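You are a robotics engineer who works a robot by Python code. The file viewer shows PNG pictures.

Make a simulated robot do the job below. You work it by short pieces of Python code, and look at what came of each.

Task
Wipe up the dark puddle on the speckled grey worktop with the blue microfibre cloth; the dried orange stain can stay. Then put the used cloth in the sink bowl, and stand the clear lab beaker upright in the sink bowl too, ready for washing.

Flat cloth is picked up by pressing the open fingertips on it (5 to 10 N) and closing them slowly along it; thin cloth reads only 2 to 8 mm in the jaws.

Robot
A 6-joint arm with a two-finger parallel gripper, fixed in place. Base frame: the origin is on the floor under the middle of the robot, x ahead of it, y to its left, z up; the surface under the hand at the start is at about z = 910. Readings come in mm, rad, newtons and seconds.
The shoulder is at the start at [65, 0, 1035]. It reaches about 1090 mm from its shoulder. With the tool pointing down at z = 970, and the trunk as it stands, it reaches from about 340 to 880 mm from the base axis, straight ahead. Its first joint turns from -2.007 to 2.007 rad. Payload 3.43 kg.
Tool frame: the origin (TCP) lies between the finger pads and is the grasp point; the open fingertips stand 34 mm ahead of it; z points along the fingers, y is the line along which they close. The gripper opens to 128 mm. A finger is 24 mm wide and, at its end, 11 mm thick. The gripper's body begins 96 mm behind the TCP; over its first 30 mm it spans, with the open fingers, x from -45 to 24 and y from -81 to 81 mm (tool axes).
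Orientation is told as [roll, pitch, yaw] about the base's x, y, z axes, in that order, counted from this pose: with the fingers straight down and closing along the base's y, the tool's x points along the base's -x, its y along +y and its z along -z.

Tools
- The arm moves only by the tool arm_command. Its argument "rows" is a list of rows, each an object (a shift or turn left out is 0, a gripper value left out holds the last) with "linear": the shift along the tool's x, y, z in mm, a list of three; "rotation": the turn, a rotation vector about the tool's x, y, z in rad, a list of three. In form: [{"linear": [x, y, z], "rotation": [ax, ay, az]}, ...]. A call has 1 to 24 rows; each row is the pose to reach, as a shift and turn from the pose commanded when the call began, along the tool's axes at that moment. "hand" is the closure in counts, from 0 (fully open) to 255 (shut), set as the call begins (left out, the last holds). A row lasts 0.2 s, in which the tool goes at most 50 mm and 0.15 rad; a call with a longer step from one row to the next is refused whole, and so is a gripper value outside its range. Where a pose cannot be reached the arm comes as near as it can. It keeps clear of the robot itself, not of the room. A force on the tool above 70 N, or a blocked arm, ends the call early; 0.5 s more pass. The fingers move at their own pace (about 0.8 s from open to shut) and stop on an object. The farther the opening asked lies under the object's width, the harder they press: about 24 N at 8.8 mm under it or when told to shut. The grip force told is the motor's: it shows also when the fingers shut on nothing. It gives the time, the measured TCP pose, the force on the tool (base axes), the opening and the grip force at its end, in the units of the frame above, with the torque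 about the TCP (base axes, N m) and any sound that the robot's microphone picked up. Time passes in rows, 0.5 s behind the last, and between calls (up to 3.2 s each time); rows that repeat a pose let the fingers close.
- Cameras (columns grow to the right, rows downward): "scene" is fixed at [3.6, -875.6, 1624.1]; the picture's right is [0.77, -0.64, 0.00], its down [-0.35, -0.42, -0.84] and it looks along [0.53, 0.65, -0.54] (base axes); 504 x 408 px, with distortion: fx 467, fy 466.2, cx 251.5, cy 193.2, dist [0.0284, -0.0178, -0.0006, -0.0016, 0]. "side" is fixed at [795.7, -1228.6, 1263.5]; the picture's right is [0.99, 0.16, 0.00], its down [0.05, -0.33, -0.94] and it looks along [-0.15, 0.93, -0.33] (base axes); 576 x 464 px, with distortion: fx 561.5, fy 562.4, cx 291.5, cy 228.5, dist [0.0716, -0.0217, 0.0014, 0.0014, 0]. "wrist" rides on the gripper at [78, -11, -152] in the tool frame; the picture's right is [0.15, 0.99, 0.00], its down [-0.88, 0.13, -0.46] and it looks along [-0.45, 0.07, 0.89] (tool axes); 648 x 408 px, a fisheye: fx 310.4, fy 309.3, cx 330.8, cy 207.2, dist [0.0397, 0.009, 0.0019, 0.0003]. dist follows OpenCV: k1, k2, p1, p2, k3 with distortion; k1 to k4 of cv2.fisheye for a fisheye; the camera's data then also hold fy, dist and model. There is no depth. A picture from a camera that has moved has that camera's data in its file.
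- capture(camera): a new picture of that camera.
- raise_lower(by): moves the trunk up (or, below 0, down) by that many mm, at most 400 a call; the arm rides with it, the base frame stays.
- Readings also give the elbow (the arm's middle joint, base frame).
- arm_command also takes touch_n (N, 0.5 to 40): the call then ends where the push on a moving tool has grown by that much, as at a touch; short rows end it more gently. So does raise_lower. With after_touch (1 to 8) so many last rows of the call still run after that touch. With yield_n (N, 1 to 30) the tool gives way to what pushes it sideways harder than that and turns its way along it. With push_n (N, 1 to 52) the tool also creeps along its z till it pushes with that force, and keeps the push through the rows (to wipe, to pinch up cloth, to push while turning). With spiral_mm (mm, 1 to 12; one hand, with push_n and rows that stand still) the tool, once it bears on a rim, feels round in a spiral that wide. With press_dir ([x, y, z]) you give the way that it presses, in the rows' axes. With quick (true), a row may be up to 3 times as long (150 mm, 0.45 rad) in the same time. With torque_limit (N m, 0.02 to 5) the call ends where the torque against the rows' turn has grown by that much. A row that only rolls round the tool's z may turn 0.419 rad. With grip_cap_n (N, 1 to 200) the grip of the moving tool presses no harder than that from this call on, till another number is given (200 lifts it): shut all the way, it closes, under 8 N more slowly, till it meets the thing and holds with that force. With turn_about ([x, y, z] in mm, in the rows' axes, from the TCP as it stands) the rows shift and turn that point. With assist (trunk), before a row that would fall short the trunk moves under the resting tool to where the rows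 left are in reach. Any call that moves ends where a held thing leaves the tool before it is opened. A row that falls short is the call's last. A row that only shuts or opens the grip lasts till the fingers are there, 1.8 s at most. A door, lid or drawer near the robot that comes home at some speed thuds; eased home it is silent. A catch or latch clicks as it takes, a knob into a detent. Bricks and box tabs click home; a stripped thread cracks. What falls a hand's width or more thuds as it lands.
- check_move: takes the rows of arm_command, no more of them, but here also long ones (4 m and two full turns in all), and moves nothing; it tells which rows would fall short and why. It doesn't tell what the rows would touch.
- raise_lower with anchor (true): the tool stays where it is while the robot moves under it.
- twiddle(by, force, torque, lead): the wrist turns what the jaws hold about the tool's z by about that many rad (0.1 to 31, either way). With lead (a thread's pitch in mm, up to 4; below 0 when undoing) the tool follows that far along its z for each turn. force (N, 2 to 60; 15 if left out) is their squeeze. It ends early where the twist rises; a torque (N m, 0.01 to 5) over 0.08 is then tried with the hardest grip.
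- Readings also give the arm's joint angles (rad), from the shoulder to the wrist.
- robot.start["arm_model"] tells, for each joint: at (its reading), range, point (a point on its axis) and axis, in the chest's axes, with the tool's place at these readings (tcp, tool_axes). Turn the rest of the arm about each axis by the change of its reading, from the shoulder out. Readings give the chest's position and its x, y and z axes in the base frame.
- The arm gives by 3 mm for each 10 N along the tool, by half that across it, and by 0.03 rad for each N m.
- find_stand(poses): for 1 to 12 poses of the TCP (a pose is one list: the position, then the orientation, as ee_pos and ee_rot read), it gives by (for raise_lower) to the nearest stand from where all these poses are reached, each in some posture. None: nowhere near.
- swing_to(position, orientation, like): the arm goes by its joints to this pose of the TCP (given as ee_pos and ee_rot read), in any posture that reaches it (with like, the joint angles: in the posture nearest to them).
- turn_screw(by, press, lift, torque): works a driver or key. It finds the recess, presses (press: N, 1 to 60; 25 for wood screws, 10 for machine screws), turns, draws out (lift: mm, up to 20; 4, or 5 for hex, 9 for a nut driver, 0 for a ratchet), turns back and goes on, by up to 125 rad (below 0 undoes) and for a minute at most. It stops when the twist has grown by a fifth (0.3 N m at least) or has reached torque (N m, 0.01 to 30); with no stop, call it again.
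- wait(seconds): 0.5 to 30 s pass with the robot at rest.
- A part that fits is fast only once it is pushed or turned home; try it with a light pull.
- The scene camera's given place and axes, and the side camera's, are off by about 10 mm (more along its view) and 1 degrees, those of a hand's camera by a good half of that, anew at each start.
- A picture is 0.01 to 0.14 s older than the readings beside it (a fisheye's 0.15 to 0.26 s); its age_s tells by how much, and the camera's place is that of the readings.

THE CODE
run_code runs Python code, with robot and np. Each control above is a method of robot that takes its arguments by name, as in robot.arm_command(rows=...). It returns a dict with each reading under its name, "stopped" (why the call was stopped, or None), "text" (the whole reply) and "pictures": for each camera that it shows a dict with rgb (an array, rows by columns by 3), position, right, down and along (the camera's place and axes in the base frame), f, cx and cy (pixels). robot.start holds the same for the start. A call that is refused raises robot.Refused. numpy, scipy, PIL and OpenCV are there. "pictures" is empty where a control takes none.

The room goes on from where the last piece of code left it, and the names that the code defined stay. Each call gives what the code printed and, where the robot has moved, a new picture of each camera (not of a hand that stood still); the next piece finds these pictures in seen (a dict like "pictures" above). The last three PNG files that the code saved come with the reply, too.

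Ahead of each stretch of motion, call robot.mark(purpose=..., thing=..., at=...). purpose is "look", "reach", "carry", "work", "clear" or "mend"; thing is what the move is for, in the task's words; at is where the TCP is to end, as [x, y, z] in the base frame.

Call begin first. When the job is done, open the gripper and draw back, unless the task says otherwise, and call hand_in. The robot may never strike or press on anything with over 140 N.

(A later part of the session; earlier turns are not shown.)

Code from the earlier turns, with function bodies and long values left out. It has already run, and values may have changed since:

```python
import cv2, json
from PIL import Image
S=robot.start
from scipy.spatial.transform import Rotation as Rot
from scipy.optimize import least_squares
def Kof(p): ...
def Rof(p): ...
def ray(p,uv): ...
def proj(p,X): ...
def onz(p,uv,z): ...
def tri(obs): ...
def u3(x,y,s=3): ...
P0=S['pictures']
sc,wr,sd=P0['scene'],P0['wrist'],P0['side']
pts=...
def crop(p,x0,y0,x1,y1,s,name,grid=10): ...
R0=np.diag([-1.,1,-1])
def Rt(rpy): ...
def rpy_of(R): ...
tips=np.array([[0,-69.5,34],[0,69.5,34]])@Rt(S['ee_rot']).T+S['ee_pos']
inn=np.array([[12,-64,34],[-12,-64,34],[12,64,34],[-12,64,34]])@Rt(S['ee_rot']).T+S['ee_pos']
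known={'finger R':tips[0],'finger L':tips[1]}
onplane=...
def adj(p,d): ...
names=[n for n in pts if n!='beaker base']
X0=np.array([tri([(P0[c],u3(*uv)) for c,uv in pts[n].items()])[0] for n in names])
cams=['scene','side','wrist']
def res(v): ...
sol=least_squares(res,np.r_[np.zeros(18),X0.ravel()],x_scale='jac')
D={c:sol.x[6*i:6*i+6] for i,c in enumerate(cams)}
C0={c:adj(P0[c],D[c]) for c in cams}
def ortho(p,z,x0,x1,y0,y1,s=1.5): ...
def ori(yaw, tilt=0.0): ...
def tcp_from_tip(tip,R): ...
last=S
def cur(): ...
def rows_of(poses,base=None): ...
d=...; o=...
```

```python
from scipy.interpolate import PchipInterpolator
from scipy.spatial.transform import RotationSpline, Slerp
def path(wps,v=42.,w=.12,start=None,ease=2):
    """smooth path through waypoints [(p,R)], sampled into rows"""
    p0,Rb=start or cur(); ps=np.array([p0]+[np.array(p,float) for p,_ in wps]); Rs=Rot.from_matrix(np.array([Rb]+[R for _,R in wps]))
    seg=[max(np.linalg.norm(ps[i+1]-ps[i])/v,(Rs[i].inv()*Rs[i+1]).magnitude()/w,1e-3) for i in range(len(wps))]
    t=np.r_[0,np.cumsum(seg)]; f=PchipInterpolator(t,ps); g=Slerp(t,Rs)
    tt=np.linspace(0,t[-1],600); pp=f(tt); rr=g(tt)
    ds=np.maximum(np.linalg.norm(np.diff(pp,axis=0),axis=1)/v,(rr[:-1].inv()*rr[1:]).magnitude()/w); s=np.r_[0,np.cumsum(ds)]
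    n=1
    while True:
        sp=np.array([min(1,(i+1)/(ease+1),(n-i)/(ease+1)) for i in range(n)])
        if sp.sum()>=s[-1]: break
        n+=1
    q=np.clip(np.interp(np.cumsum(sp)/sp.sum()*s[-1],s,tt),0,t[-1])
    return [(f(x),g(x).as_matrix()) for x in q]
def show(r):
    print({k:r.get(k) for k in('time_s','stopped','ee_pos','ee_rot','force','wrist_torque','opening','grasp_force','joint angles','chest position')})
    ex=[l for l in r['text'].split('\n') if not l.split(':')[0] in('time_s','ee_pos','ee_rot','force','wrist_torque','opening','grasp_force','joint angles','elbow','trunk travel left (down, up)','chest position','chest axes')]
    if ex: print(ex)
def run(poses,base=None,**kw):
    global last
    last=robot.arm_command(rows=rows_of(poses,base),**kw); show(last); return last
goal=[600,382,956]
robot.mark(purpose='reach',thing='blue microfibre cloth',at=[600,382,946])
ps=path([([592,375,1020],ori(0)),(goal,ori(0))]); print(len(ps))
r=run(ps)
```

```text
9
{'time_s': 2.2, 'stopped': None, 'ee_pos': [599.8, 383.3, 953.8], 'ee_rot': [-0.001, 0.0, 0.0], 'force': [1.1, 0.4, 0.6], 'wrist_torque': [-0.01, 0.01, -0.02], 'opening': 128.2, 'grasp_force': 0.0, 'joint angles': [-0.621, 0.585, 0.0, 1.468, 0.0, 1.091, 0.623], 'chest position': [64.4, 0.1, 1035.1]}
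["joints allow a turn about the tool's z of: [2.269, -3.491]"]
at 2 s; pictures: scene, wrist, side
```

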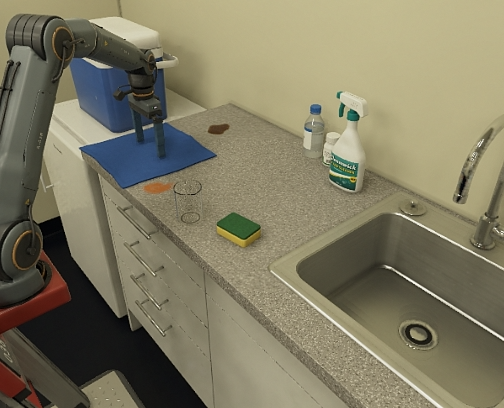

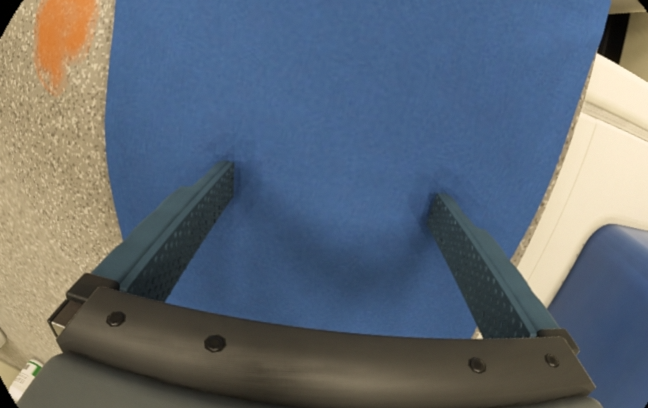

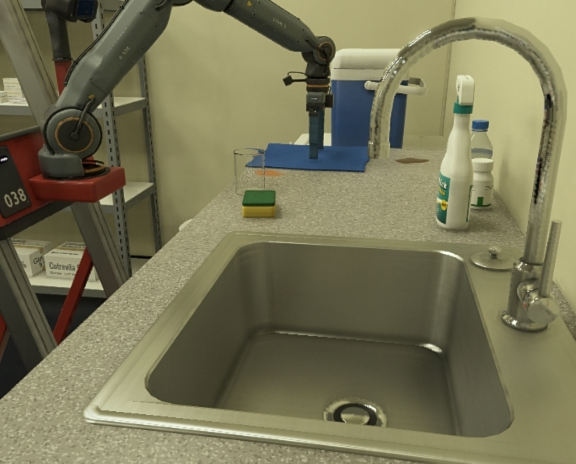

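```python
Z=dict(linear=[0,0,0],rotation=[0,0,0])
last=robot.arm_command(rows=[Z]*5,push_n=7); show(last)
```

```text
{'time_s': 3.5, 'stopped': None, 'ee_pos': [597.6, 382.9, 946.6], 'ee_rot': [-0.001, 0.0, 0.0], 'force': [-1.4, -0.6, 6.6], 'wrist_torque': [0.03, 0.01, 0.0], 'opening': 128.2, 'grasp_force': 0.0, 'joint angles': [-0.621, 0.59, 0.0, 1.475, 0.0, 1.077, 0.623], 'chest position': [64.2, -0.0, 1035.1]}
['mean force: [-0.37, -0.29, 2.84]', "joints allow a turn about the tool's z of: [2.269, -3.491]"]
at 3 s; pictures: scene, wrist, side
```

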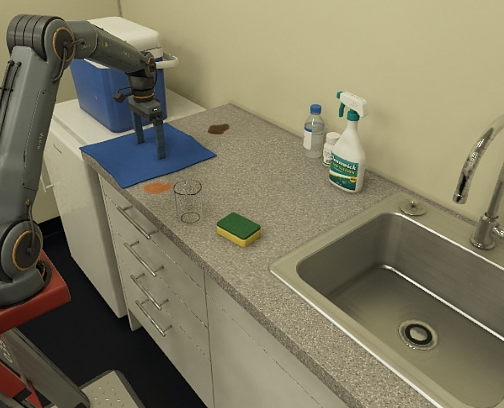

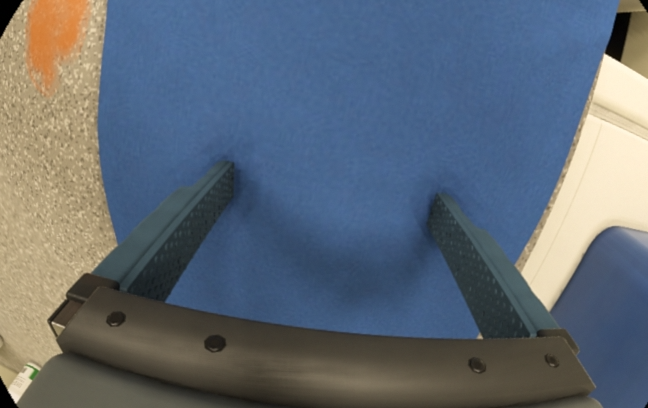

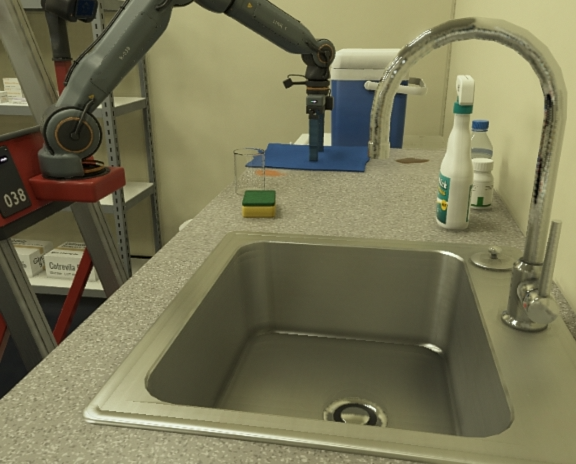

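```python
last=robot.arm_command(rows=[Z]*7,push_n=7,hand=255,grip_cap_n=30); show(last)
```

```text
{'time_s': 7.8, 'stopped': None, 'ee_pos': [597.9, 383.2, 946.9], 'ee_rot': [0.004, 0.0, 0.002], 'force': [1.0, 0.4, 6.3], 'wrist_torque': [0.02, -0.02, 0.04], 'opening': 9.7, 'grasp_force': 24.1, 'joint angles': [-0.62, 0.588, 0.0, 1.475, 0.005, 1.075, 0.616], 'chest position': [64.3, -0.0, 1035.0]}
['mean force: [0.64, 0.64, 7.21]', "joints allow a turn about the tool's z of: [2.269, -3.491]"]
at 8 s; pictures: scene, wrist, side
```

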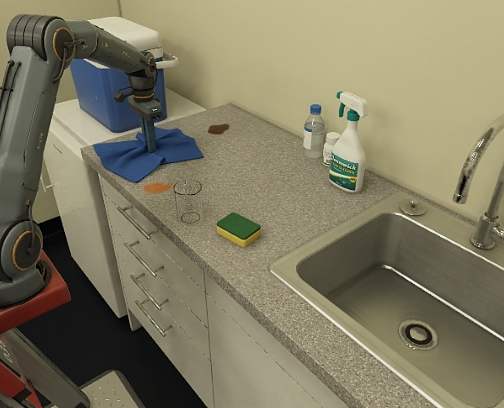

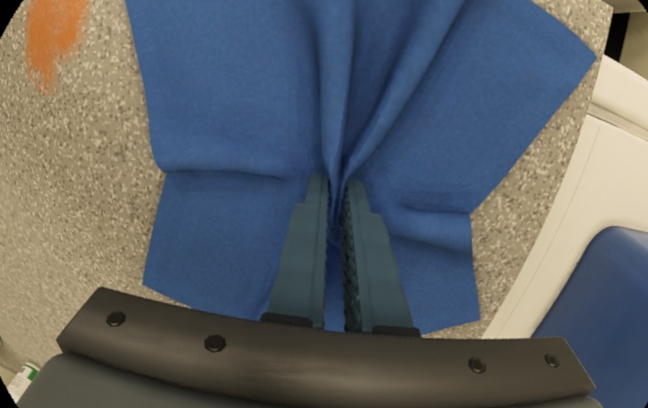

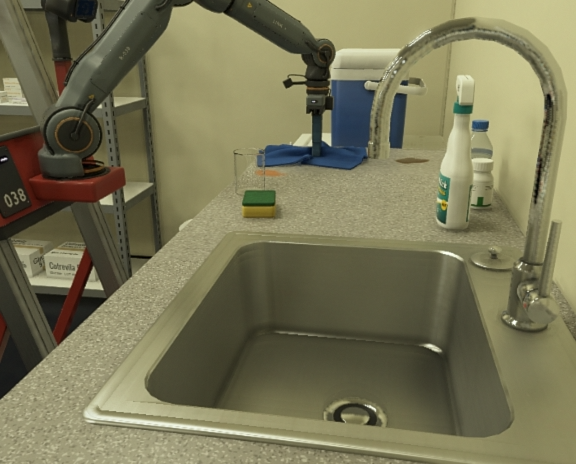

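```python
YW,TL=.42,.58
RW=ori(YW,TL); U=np.array([np.cos(YW),np.sin(YW),0]); V=np.array([-np.sin(YW),np.cos(YW),0]); PC=np.array([875.,381,0])
def wp(u,v,z): return tcp_from_tip(PC+u*U+v*V+[0,0,z],RW)
print(robot.check_move(rows=rows_of([(wp(u,v,918),RW) for u,v in[(-60,-45),(62,-45),(62,0),(62,45),(-60,45)]]+[(wp(30,-30,990),RW)]))['text'])
wps=[([612,383,1020],ori(.04,.03)),([700,378,1085],ori(.22,.28)),(wp(0,-30,1010),RW),(wp(45,-38,938),RW)]
ps=path(wps,v=36); print(len(ps), robot.check_move(rows=rows_of(ps))['text'])
robot.mark(purpose='carry',thing='blue microfibre cloth',at=wp(45,-38,938).round().tolist())
r=run(ps)
```

```text
every row is in reach
15 every row is in reach
{'time_s': 11.3, 'stopped': None, 'ee_pos': [915.2, 355.8, 967.6], 'ee_rot': [0.001, -0.579, 0.413], 'force': [-1.4, -0.1, 3.9], 'wrist_torque': [0.03, 0.06, -0.05], 'opening': 9.6, 'grasp_force': 22.9, 'joint angles': [-0.393, 0.962, 0.0, 0.86, 0.016, 0.742, -0.028], 'chest position': [64.2, -0.0, 1035.1]}
["joints allow a turn about the tool's z of: [2.967, -2.967]"]
at 11 s; pictures: scene, wrist, side
```

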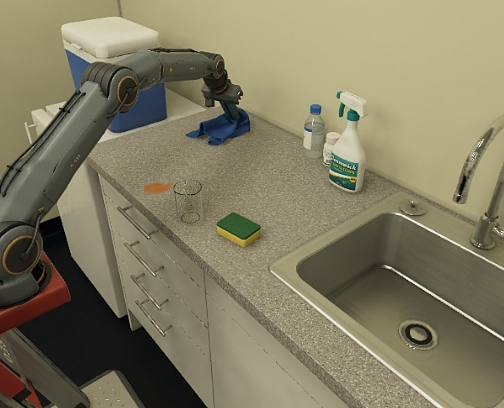

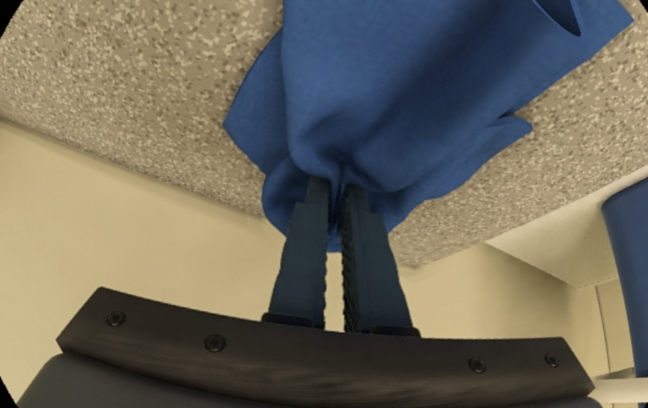

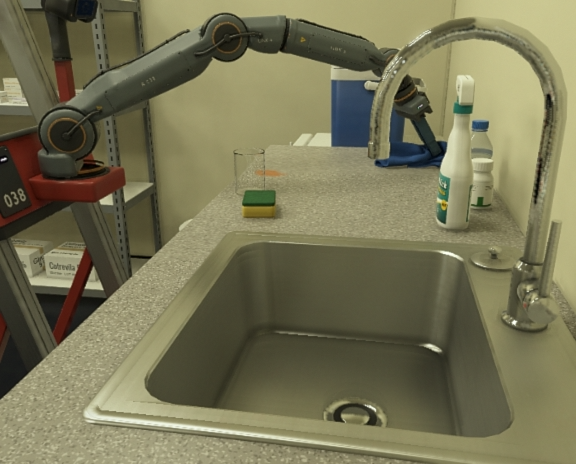

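```python
def tipnow():
    p,R=cur(); return p+R[:,2]*34
def uvnow():
    t=tipnow()-PC; return np.array([t@U,t@V,t[2]])
def wipe(uvs,step=22,pre=0,push=8):
    p0,Rb=cur(); a=uvnow(); pts=[a[:2]]*pre; prev=a[:2]
    for q in uvs:
        q=np.array(q,float); n=int(np.ceil(np.linalg.norm(q-prev)/step))
        pts+=[prev+(q-prev)*(i+1)/n for i in range(n)]; prev=q
    poses=[(p0+(x[0]-a[0])*U+(x[1]-a[1])*V,Rb) for x in pts]
    print(len(poses),'rows')
    return run(poses,push_n=push,press_dir=(Rb.T@[0,0,-1.]).round(4).tolist())
print(uvnow())
robot.mark(purpose='work',thing='dark puddle',at=wp(-60,0,925).round().tolist())
r=wipe([(-60,-40),(-60,-20),(55,-20),(55,0),(-60,0)],pre=4,step=24)
print(uvnow())
```

```text
[ 45.  -39.5 939.1]
21 rows
{'time_s': 16.1, 'stopped': None, 'ee_pos': [804.8, 351.2, 963.3], 'ee_rot': [0.0, -0.585, 0.411], 'force': [2.8, 0.6, 8.5], 'wrist_torque': [0.12, -0.12, -0.13], 'opening': 9.2, 'grasp_force': 23.5, 'joint angles': [-0.447, 0.668, 0.0, 1.408, -0.044, 0.48, 0.068], 'chest position': [64.4, -0.0, 1035.0]}
["joints allow a turn about the tool's z of: [2.967, -2.967]"]
[-57.5   1.2 935. ]
at 16 s; pictures: scene, wrist, side
```

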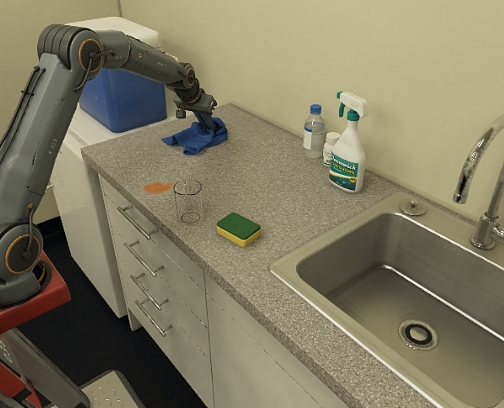

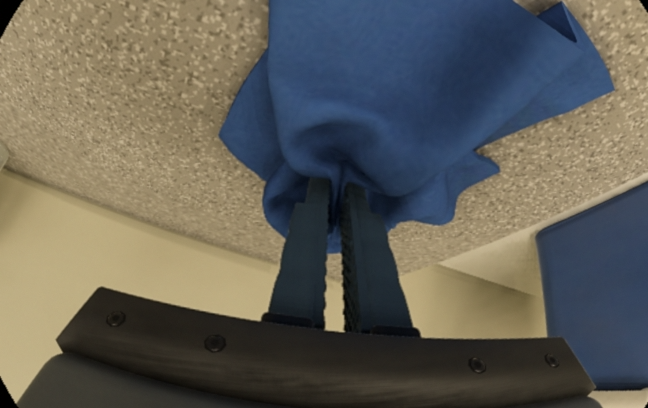

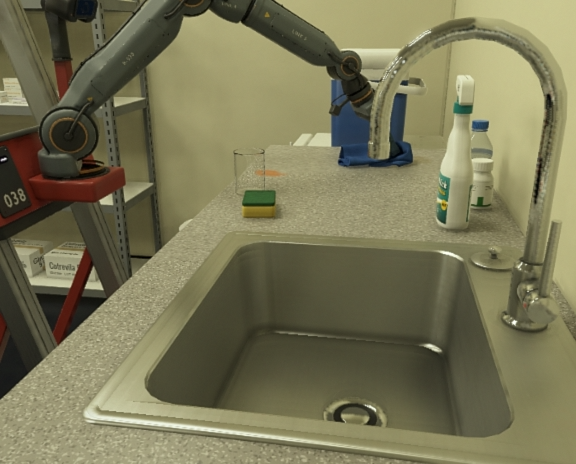

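```python
robot.mark(purpose='work',thing='dark puddle',at=wp(-70,42,935).round().tolist())
r=wipe([(-58,21),(60,21),(60,42),(-70,42)],step=22)
print(uvnow())
```

```text
14 rows
{'time_s': 19.4, 'stopped': None, 'ee_pos': [774.5, 382.7, 963.1], 'ee_rot': [0.0, -0.588, 0.411], 'force': [2.1, 1.2, 6.5], 'wrist_torque': [0.09, -0.13, -0.09], 'opening': 9.2, 'grasp_force': 23.4, 'joint angles': [-0.508, 0.644, 0.0, 1.45, -0.119, 0.464, 0.185], 'chest position': [64.3, -0.0, 1035.0]}
["joints allow a turn about the tool's z of: [2.793, -3.142]"]
[-72.2  42.4 934.8]
at 19 s; pictures: scene, wrist, side
```

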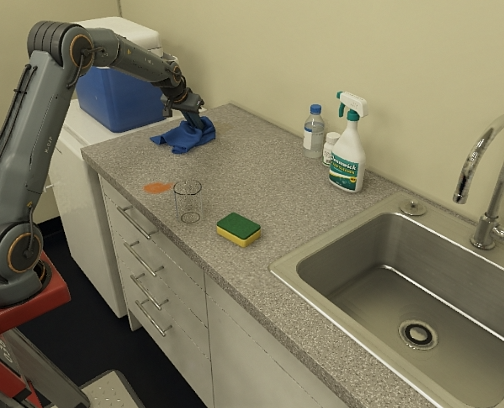

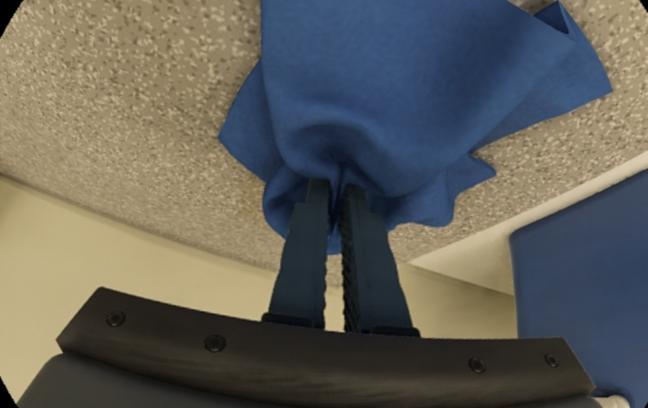

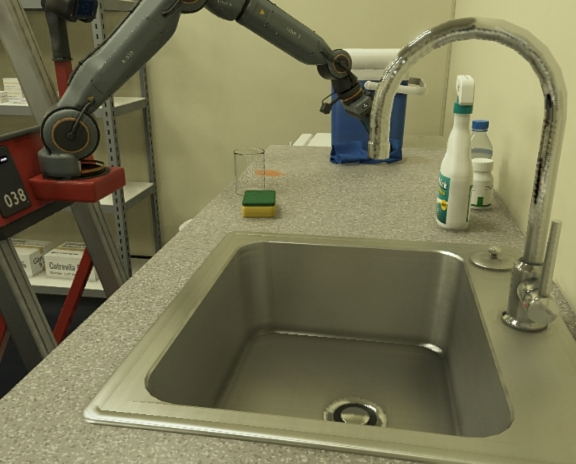

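```python
Rs0=Rt(S['ee_rot'])
def cal(c,p,r=None):
    if c!='wrist': return adj(p,D[c])
    Rn=Rof(p).T@Rof(wr)   # rotation of the camera since start
    return adj(p,np.r_[Rn@D[c][:3],Rn@D[c][3:]])
def pair(c,box=(700,1060,200,560)):
    a=ortho(C0[c],910,*box,2.2); b=ortho(cal(c,seen[c]),910,*box,2.2); return np.hstack([a,b])
Image.fromarray(pair('scene')).save('a.png'); Image.fromarray(pair('side')).save('b.png')
crop(seen['scene'],130,80,290,190,8,'c.png')
```

```text
at 19 s; pictures: a.png, b.png, c.png
```

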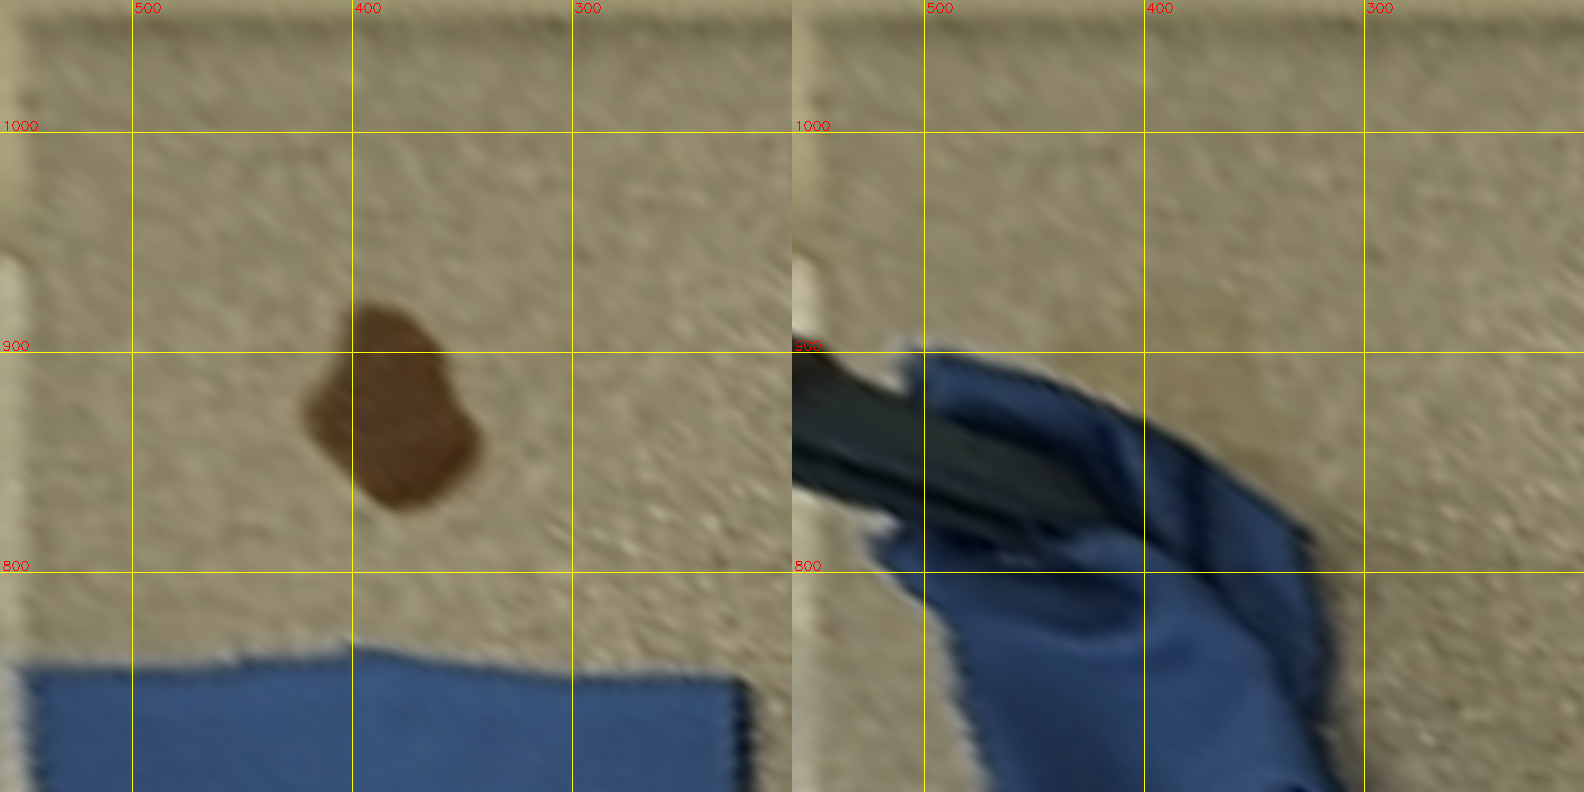

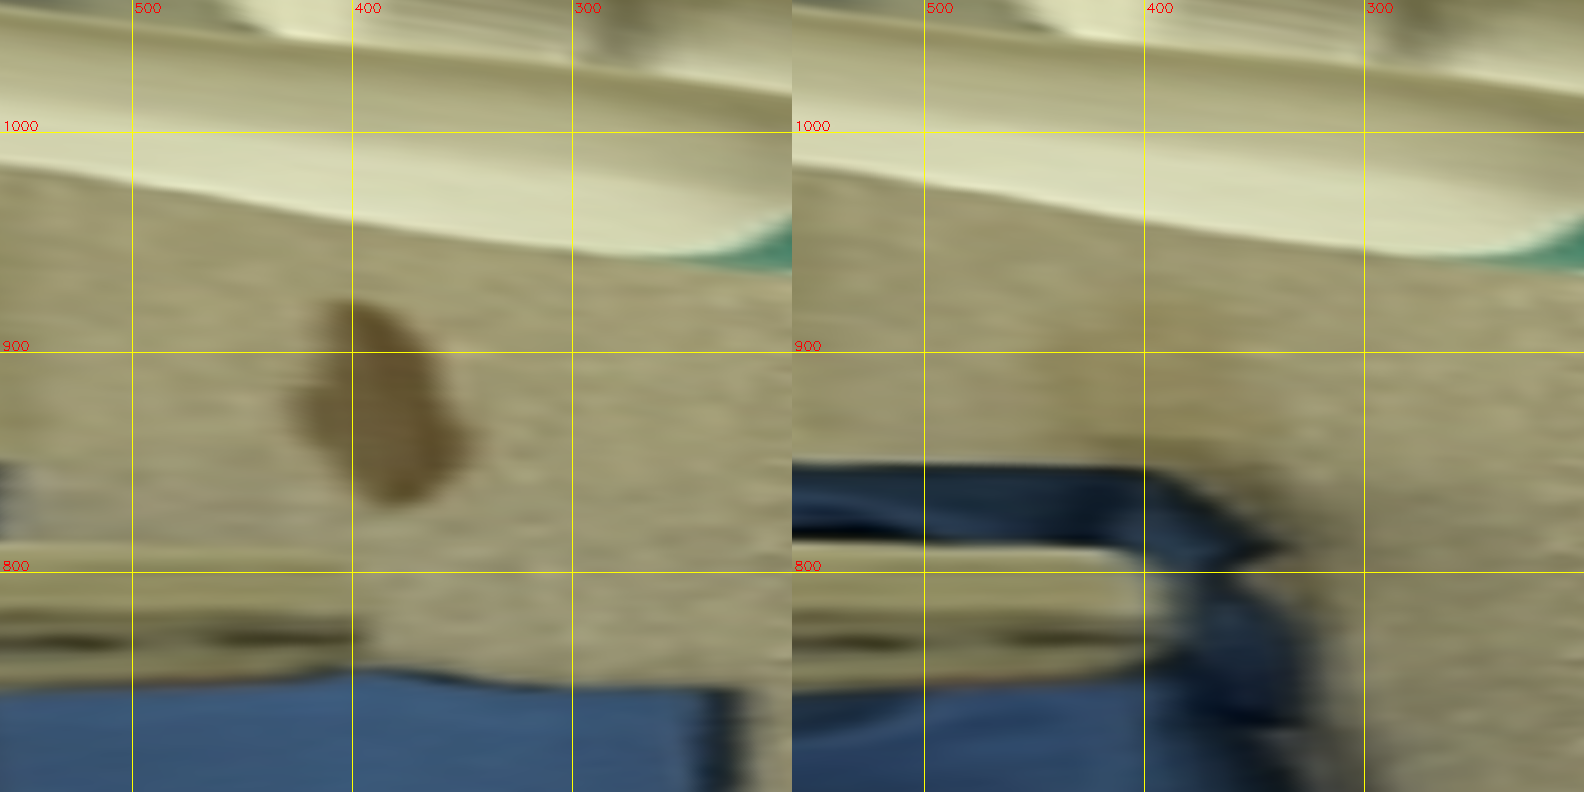

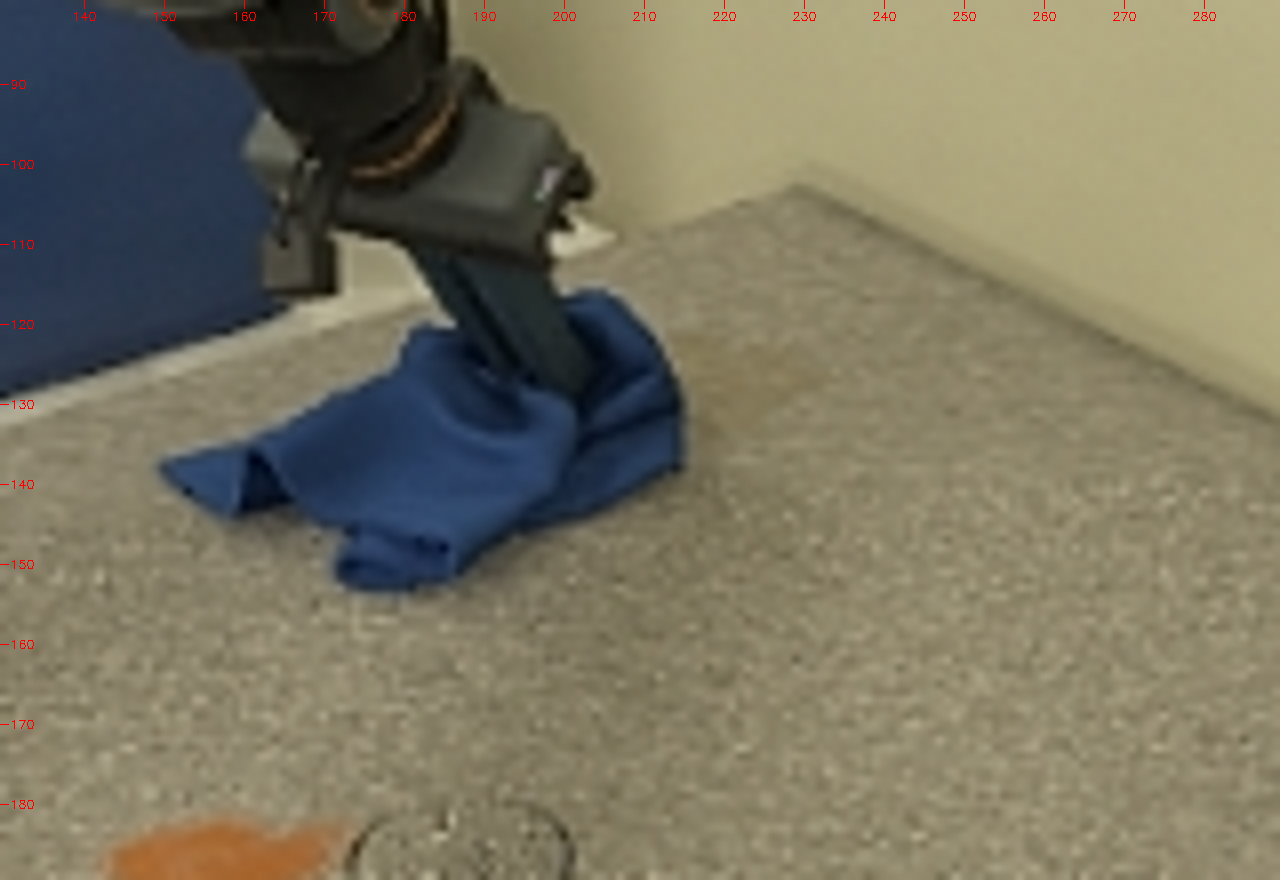

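```python
from scipy.ndimage import gaussian_filter
def avg(c,n=6):
    ps=[robot.capture(camera=c)['pictures'][c] for _ in range(n)]
    q=dict(ps[-1]); q['rgb']=np.mean([p['rgb'] for p in ps],0).astype(np.float32); return q
def ortho_raw(p,z,x0,x1,y0,y1,s):
    xs=np.arange(x1,x0,-1/s); ys=np.arange(y1,y0,-1/s)
    Y,X=np.meshgrid(ys,xs); uv=proj(p,np.stack([X.ravel(),Y.ravel(),np.full(X.size,z)],1)).astype(np.float32)
    return cv2.remap(p['rgb'].astype(np.float32),uv[:,0].reshape(X.shape),uv[:,1].reshape(X.shape),cv2.INTER_LINEAR),X,Y
BOX=(660,1050,220,550)
def film(p,name=None,sig=4):
    a,X,Y=ortho_raw(p,910,*BOX,2)
    a=gaussian_filter(a,(sig*2,sig*2,0)); m=np.log(a[...,0]+1)-np.log(a[...,2]+1)
    ref=np.median(m[(X>950)&(X<1020)&(Y>260)&(Y<500)]) if name!='side' else np.median(m[(X>860)&(X<930)&(Y>220)&(Y<280)])
    m=m-ref
    im=cv2.applyColorMap(np.clip((m+.05)/.25*255,0,255).astype(np.uint8),cv2.COLORMAP_JET)[...,::-1].copy()
    for x in range(700,1050,50): r=(BOX[1]-x)*2; cv2.line(im,(0,r),(im.shape[1],r),(255,255,255),1); cv2.putText(im,str(x),(2,r-2),0,.45,(255,255,255),1)
    for y in range(250,550,50): c=(BOX[3]-y)*2; cv2.line(im,(c,0),(c,im.shape[0]),(255,255,255),1); cv2.putText(im,str(y),(c+2,12),0,.45,(255,255,255),1)
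    k=(np.hypot(X-895,Y-375)<15); print(name,'centre',round(float(m[k].mean()),3))
    return im
A=avg('scene');B=avg('side')
Image.fromarray(np.hstack([film(C0['scene'],'scene0'),film(cal('scene',A),'scene'),film(cal('side',B),'side')])).save('a.png')
```

```text
scene0 centre 0.545
scene centre 0.09
side centre 0.095
at 19 s; pictures: a.png
```

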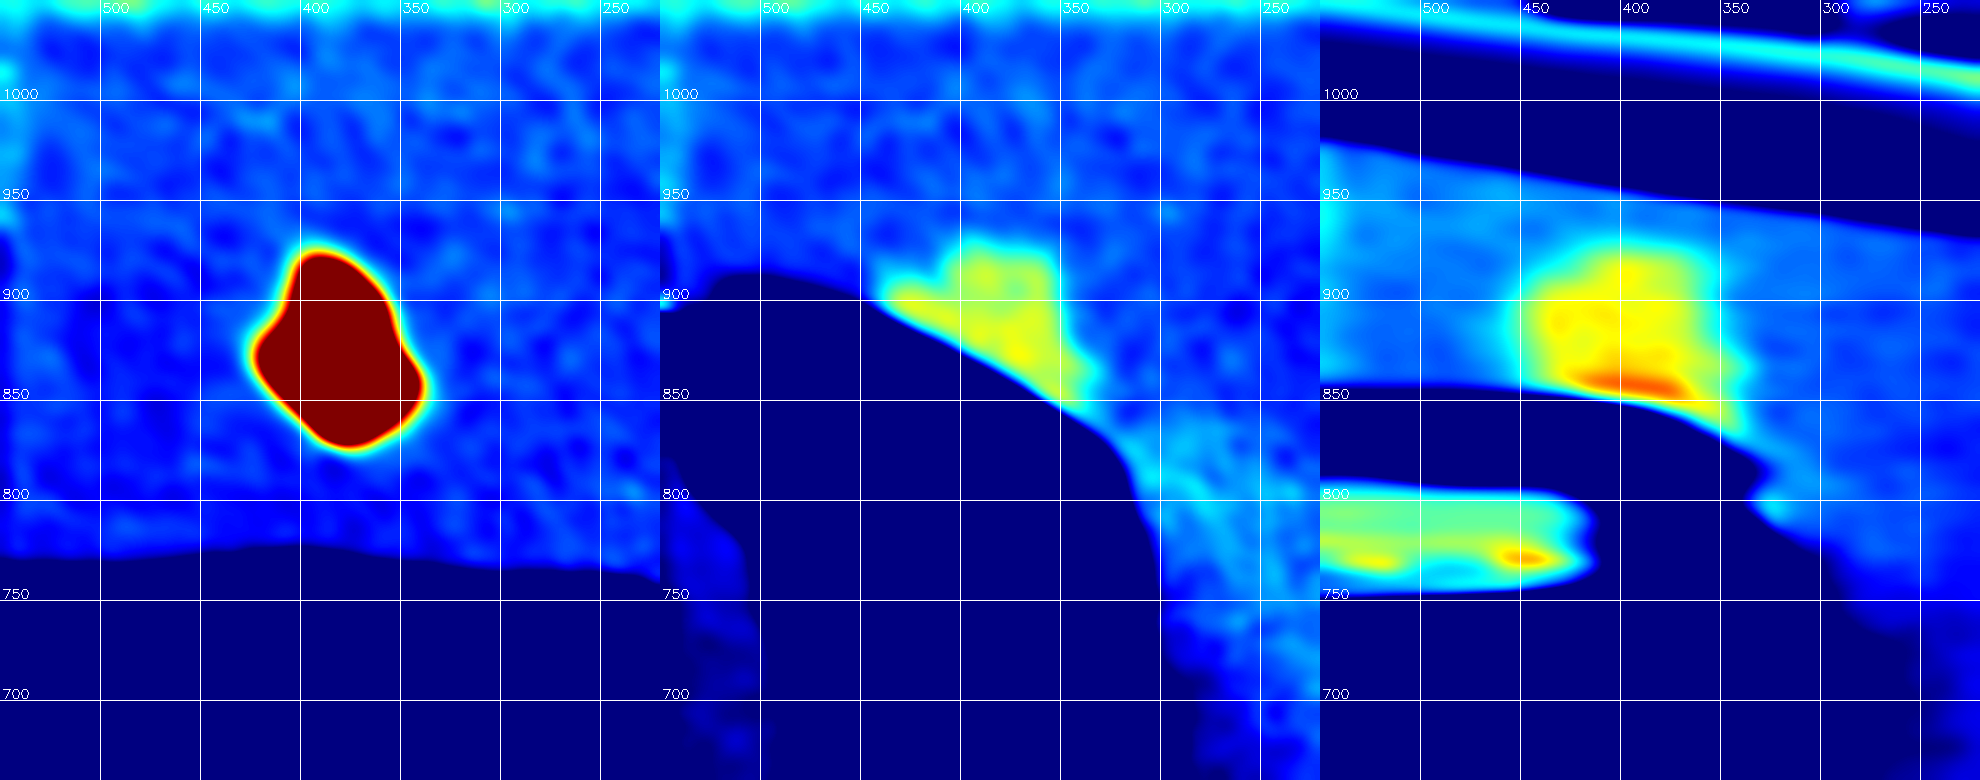

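```python
print(robot.check_move(rows=rows_of([(wp(u,v,933),RW) for u,v in[(78,48),(78,20),(78,-10),(78,-45)]]))['text'])
robot.mark(purpose='work',thing='dark puddle',at=wp(-80,18,935).round().tolist())
r=wipe([(72,46),(75,18),(-80,18)],step=20,push=12)
print(uvnow())
A=avg('scene');B=avg('side')
Image.fromarray(np.hstack([film(cal('scene',A),'scene'),film(cal('side',B),'side')])).save('a.png')
```

```text
every row is in reach
18 rows
{'time_s': 23.5, 'stopped': None, 'ee_pos': [780.5, 354.9, 961.8], 'ee_rot': [0.003, -0.597, 0.418], 'force': [3.4, 1.5, 12.1], 'wrist_torque': [0.22, -0.15, -0.11], 'opening': 9.2, 'grasp_force': 23.1, 'joint angles': [-0.469, 0.621, 0.0, 1.496, -0.07, 0.429, 0.106], 'chest position': [64.3, -0.0, 1035.1]}
["joints allow a turn about the tool's z of: [2.793, -3.142]"]
[-77.8  14.8 933.7]
scene centre 0.06
side centre 0.074
at 24 s; pictures: scene, wrist, side, a.png
```

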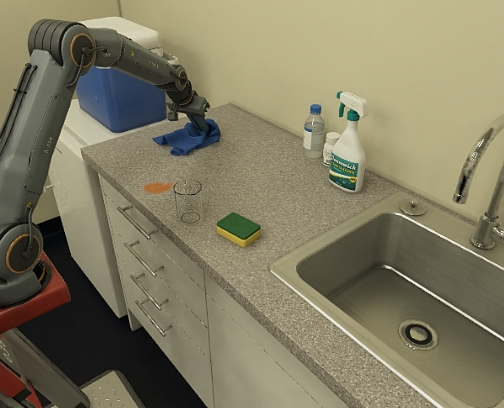

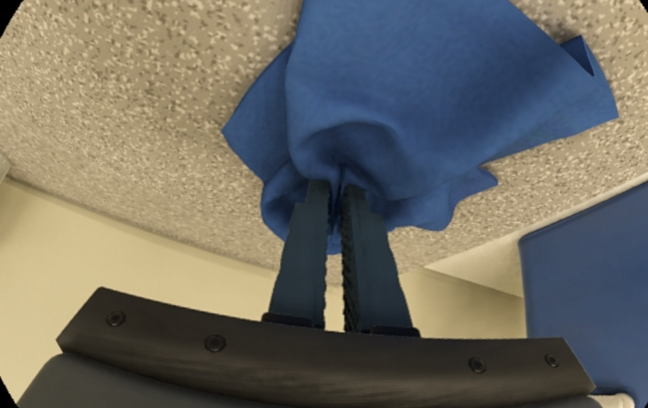

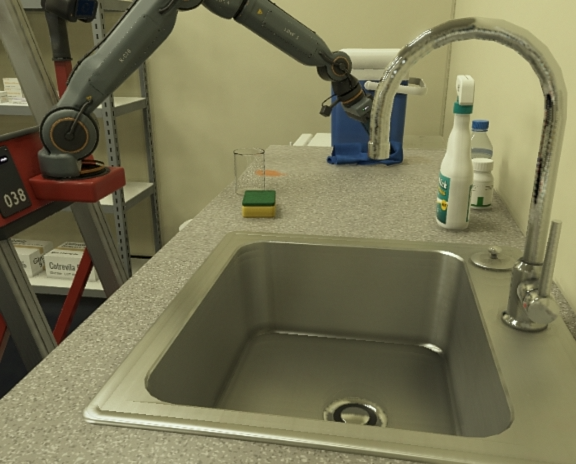

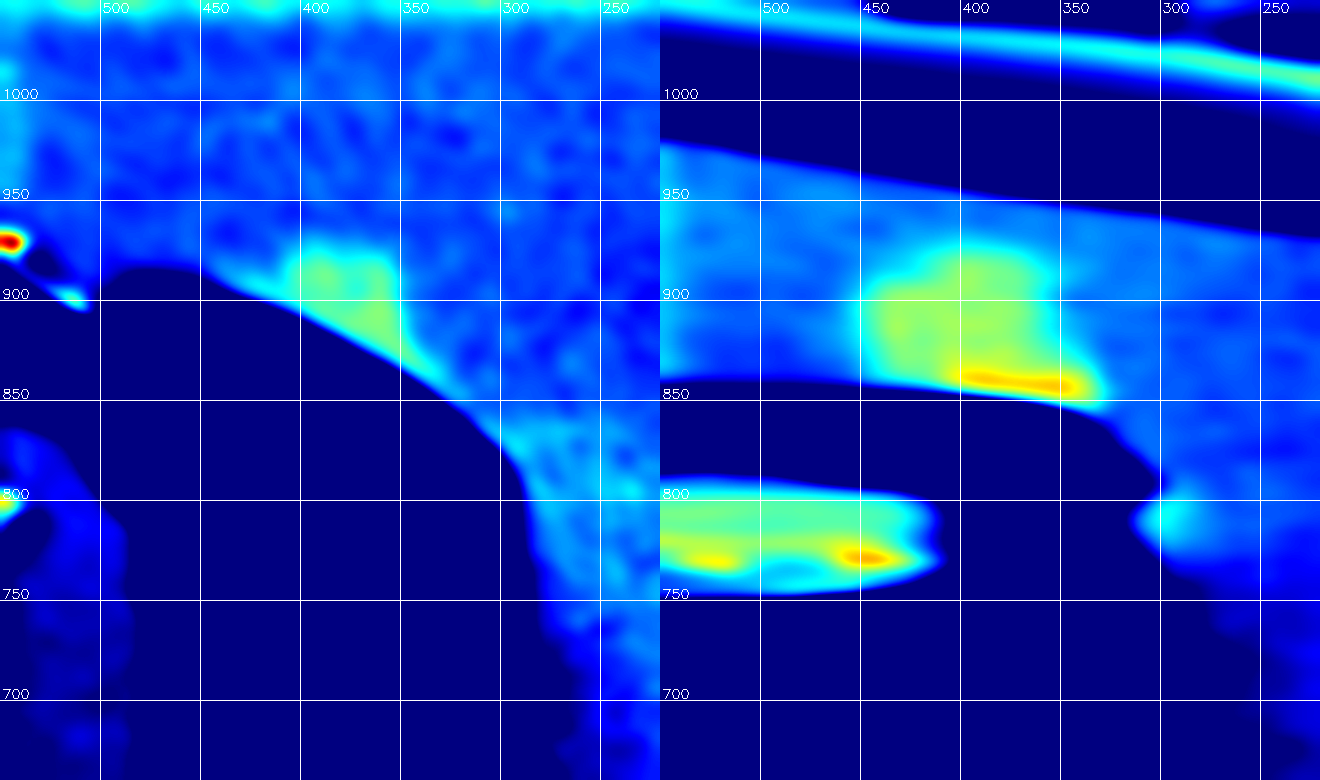

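```python
robot.mark(purpose='work',thing='dark puddle',at=wp(-90,-38,935).round().tolist())
r=wipe([(-70,-10),(68,-10),(66,-38),(-95,-38)],step=20,push=12)
print(uvnow())
A=avg('scene');B=avg('side')
Image.fromarray(np.hstack([film(cal('scene',A),'scene'),film(cal('side',B),'side')])).save('a.png')
```

```text
20 rows
{'time_s': 28.1, 'stopped': None, 'ee_pos': [785.7, 301.6, 961.1], 'ee_rot': [0.001, -0.597, 0.418], 'force': [2.5, 0.7, 11.0], 'wrist_torque': [0.22, -0.17, -0.13], 'opening': 9.2, 'grasp_force': 23.4, 'joint angles': [-0.391, 0.583, 0.0, 1.564, 0.04, 0.4, -0.059], 'chest position': [64.2, -0.0, 1035.1]}
["joints allow a turn about the tool's z of: [2.967, -2.967]"]
[-94.8 -36.1 933. ]
scene centre -0.704
side centre 0.045
at 28 s; pictures: scene, wrist, side, a.png
```

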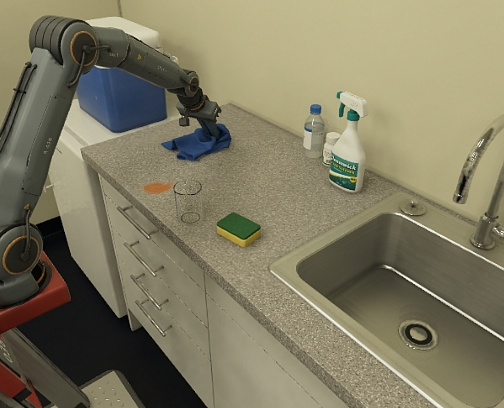

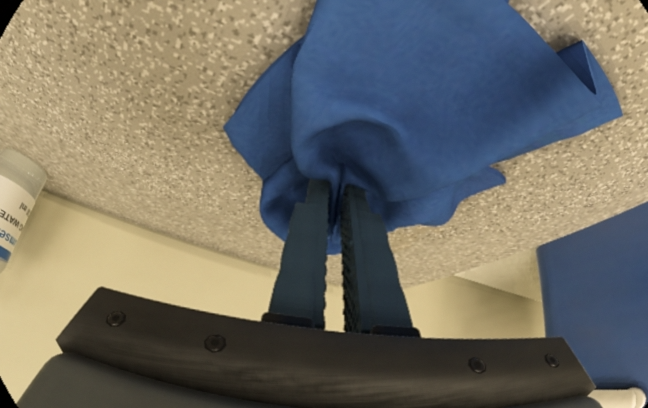

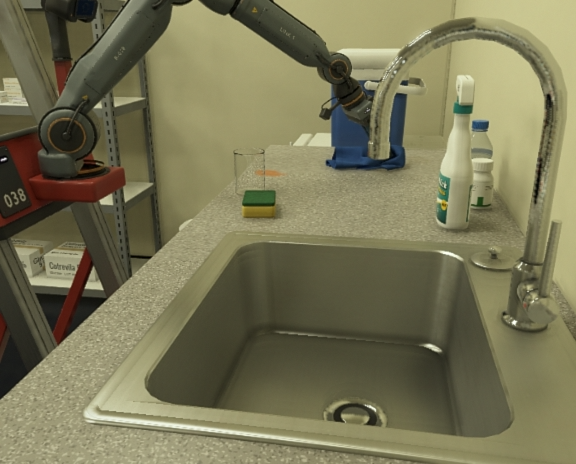

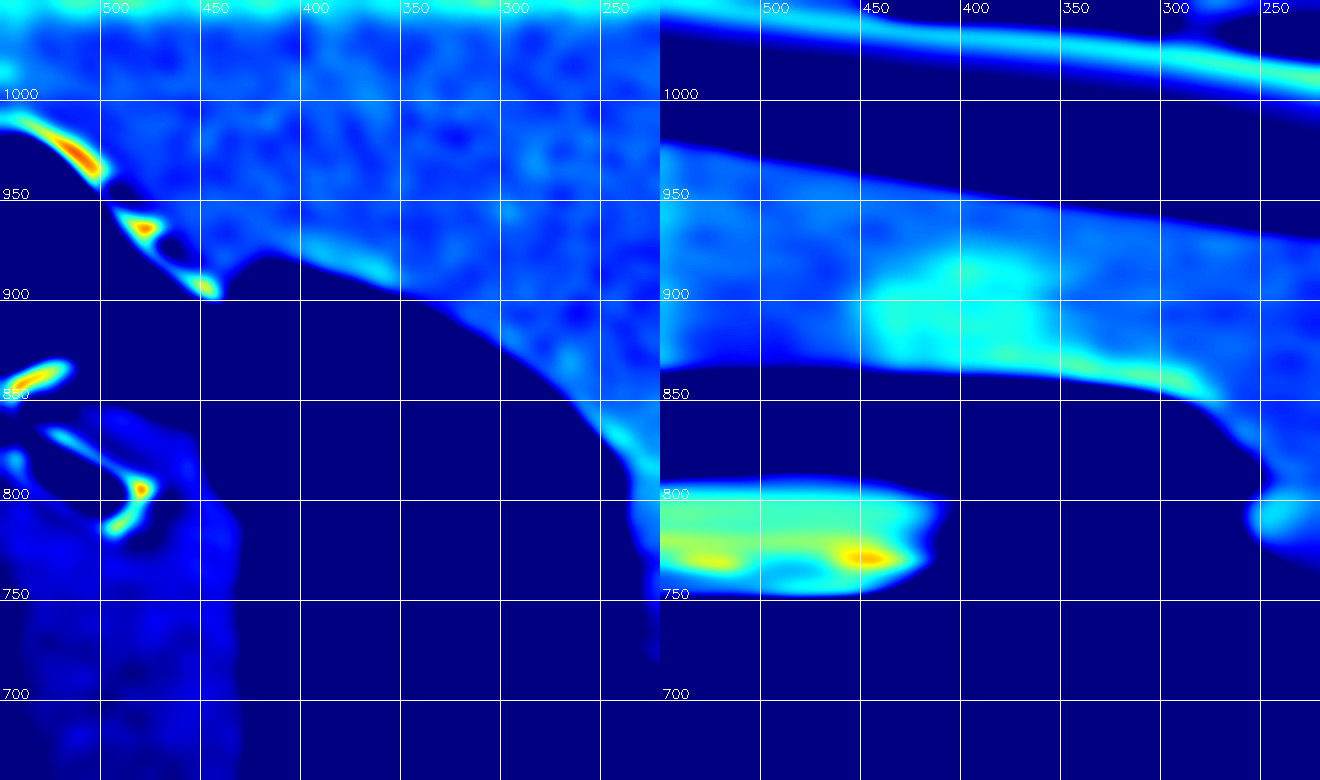

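```python
def tp(tip,yaw,tilt):
    R=ori(yaw,tilt); return (tcp_from_tip(tip,R),R)
t=tipnow()
wps=[tp(t+[-8,-3,70],YW,TL),tp((760,270,1130),.36,.54),tp((715,150,1190),.22,.5)]
ps=path(wps,v=40); print(len(ps), robot.check_move(rows=rows_of(ps))['text'])
robot.mark(purpose='carry',thing='blue microfibre cloth',at=wps[-1][0].round().tolist())
r=run(ps)
A=avg('scene');B=avg('side')
Image.fromarray(np.hstack([film(cal('scene',A),'scene'),film(cal('side',B),'side')])).save('a.png')
```

```text
11 every row is in reach
{'time_s': 31.0, 'stopped': None, 'ee_pos': [700.6, 147.1, 1217.2], 'ee_rot': [-0.009, -0.484, 0.223], 'force': [0.7, 0.3, -0.6], 'wrist_torque': [0.02, 0.0, 0.1], 'opening': 9.2, 'grasp_force': 23.2, 'joint angles': [-0.234, 0.178, 0.0, 1.494, -0.016, 0.988, 0.019], 'chest position': [64.4, 0.1, 1035.0]}
["joints allow a turn about the tool's z of: [2.967, -2.967]"]
scene centre -0.66
side centre 0.031
at 32 s; pictures: scene, wrist, side, a.png
```

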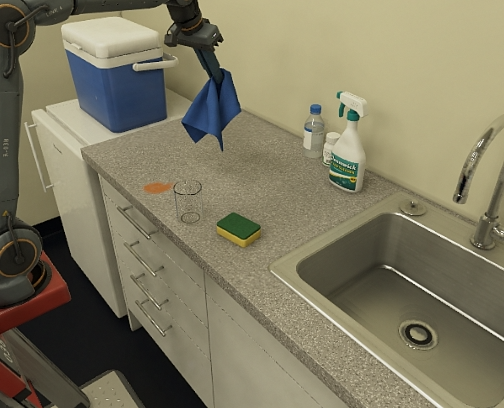

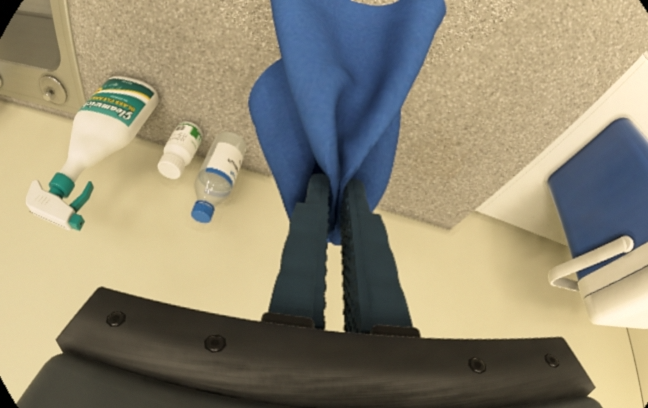

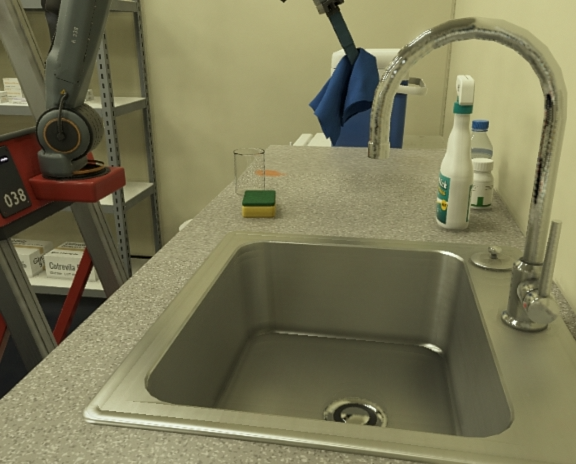

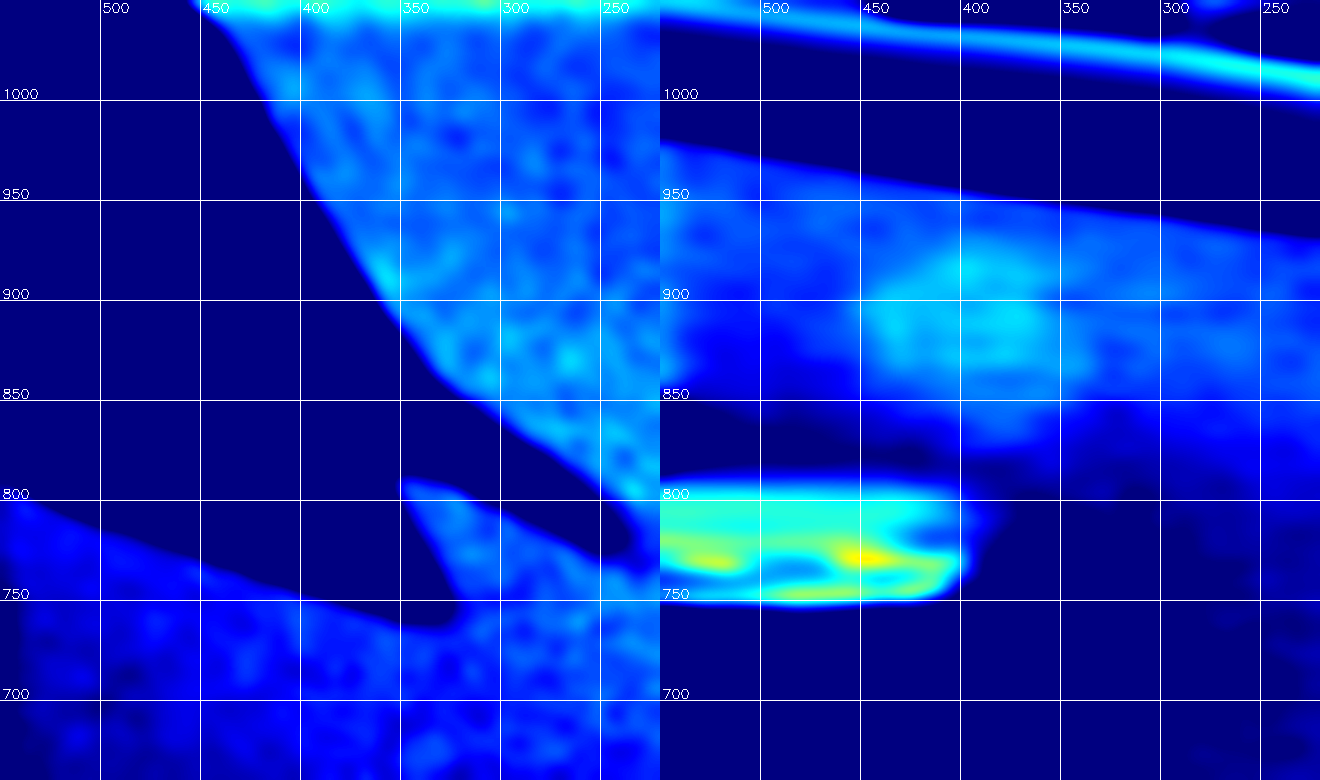

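```python
W=avg('wrist',4); Wc=cal('wrist',W); Wc8=dict(Wc); Wc8['rgb']=W['rgb'].astype(np.uint8)
Image.fromarray(np.hstack([ortho(Wc8,910,*BOX,2),film(Wc,'wrist')])).save('a.png')
crop(seen['scene'],150,0,290,170,6,'b.png'); crop(seen['side'],280,0,420,170,6,'c.png')
```

```text
wrist centre 0.026
at 34 s; pictures: a.png, b.png, c.png
```

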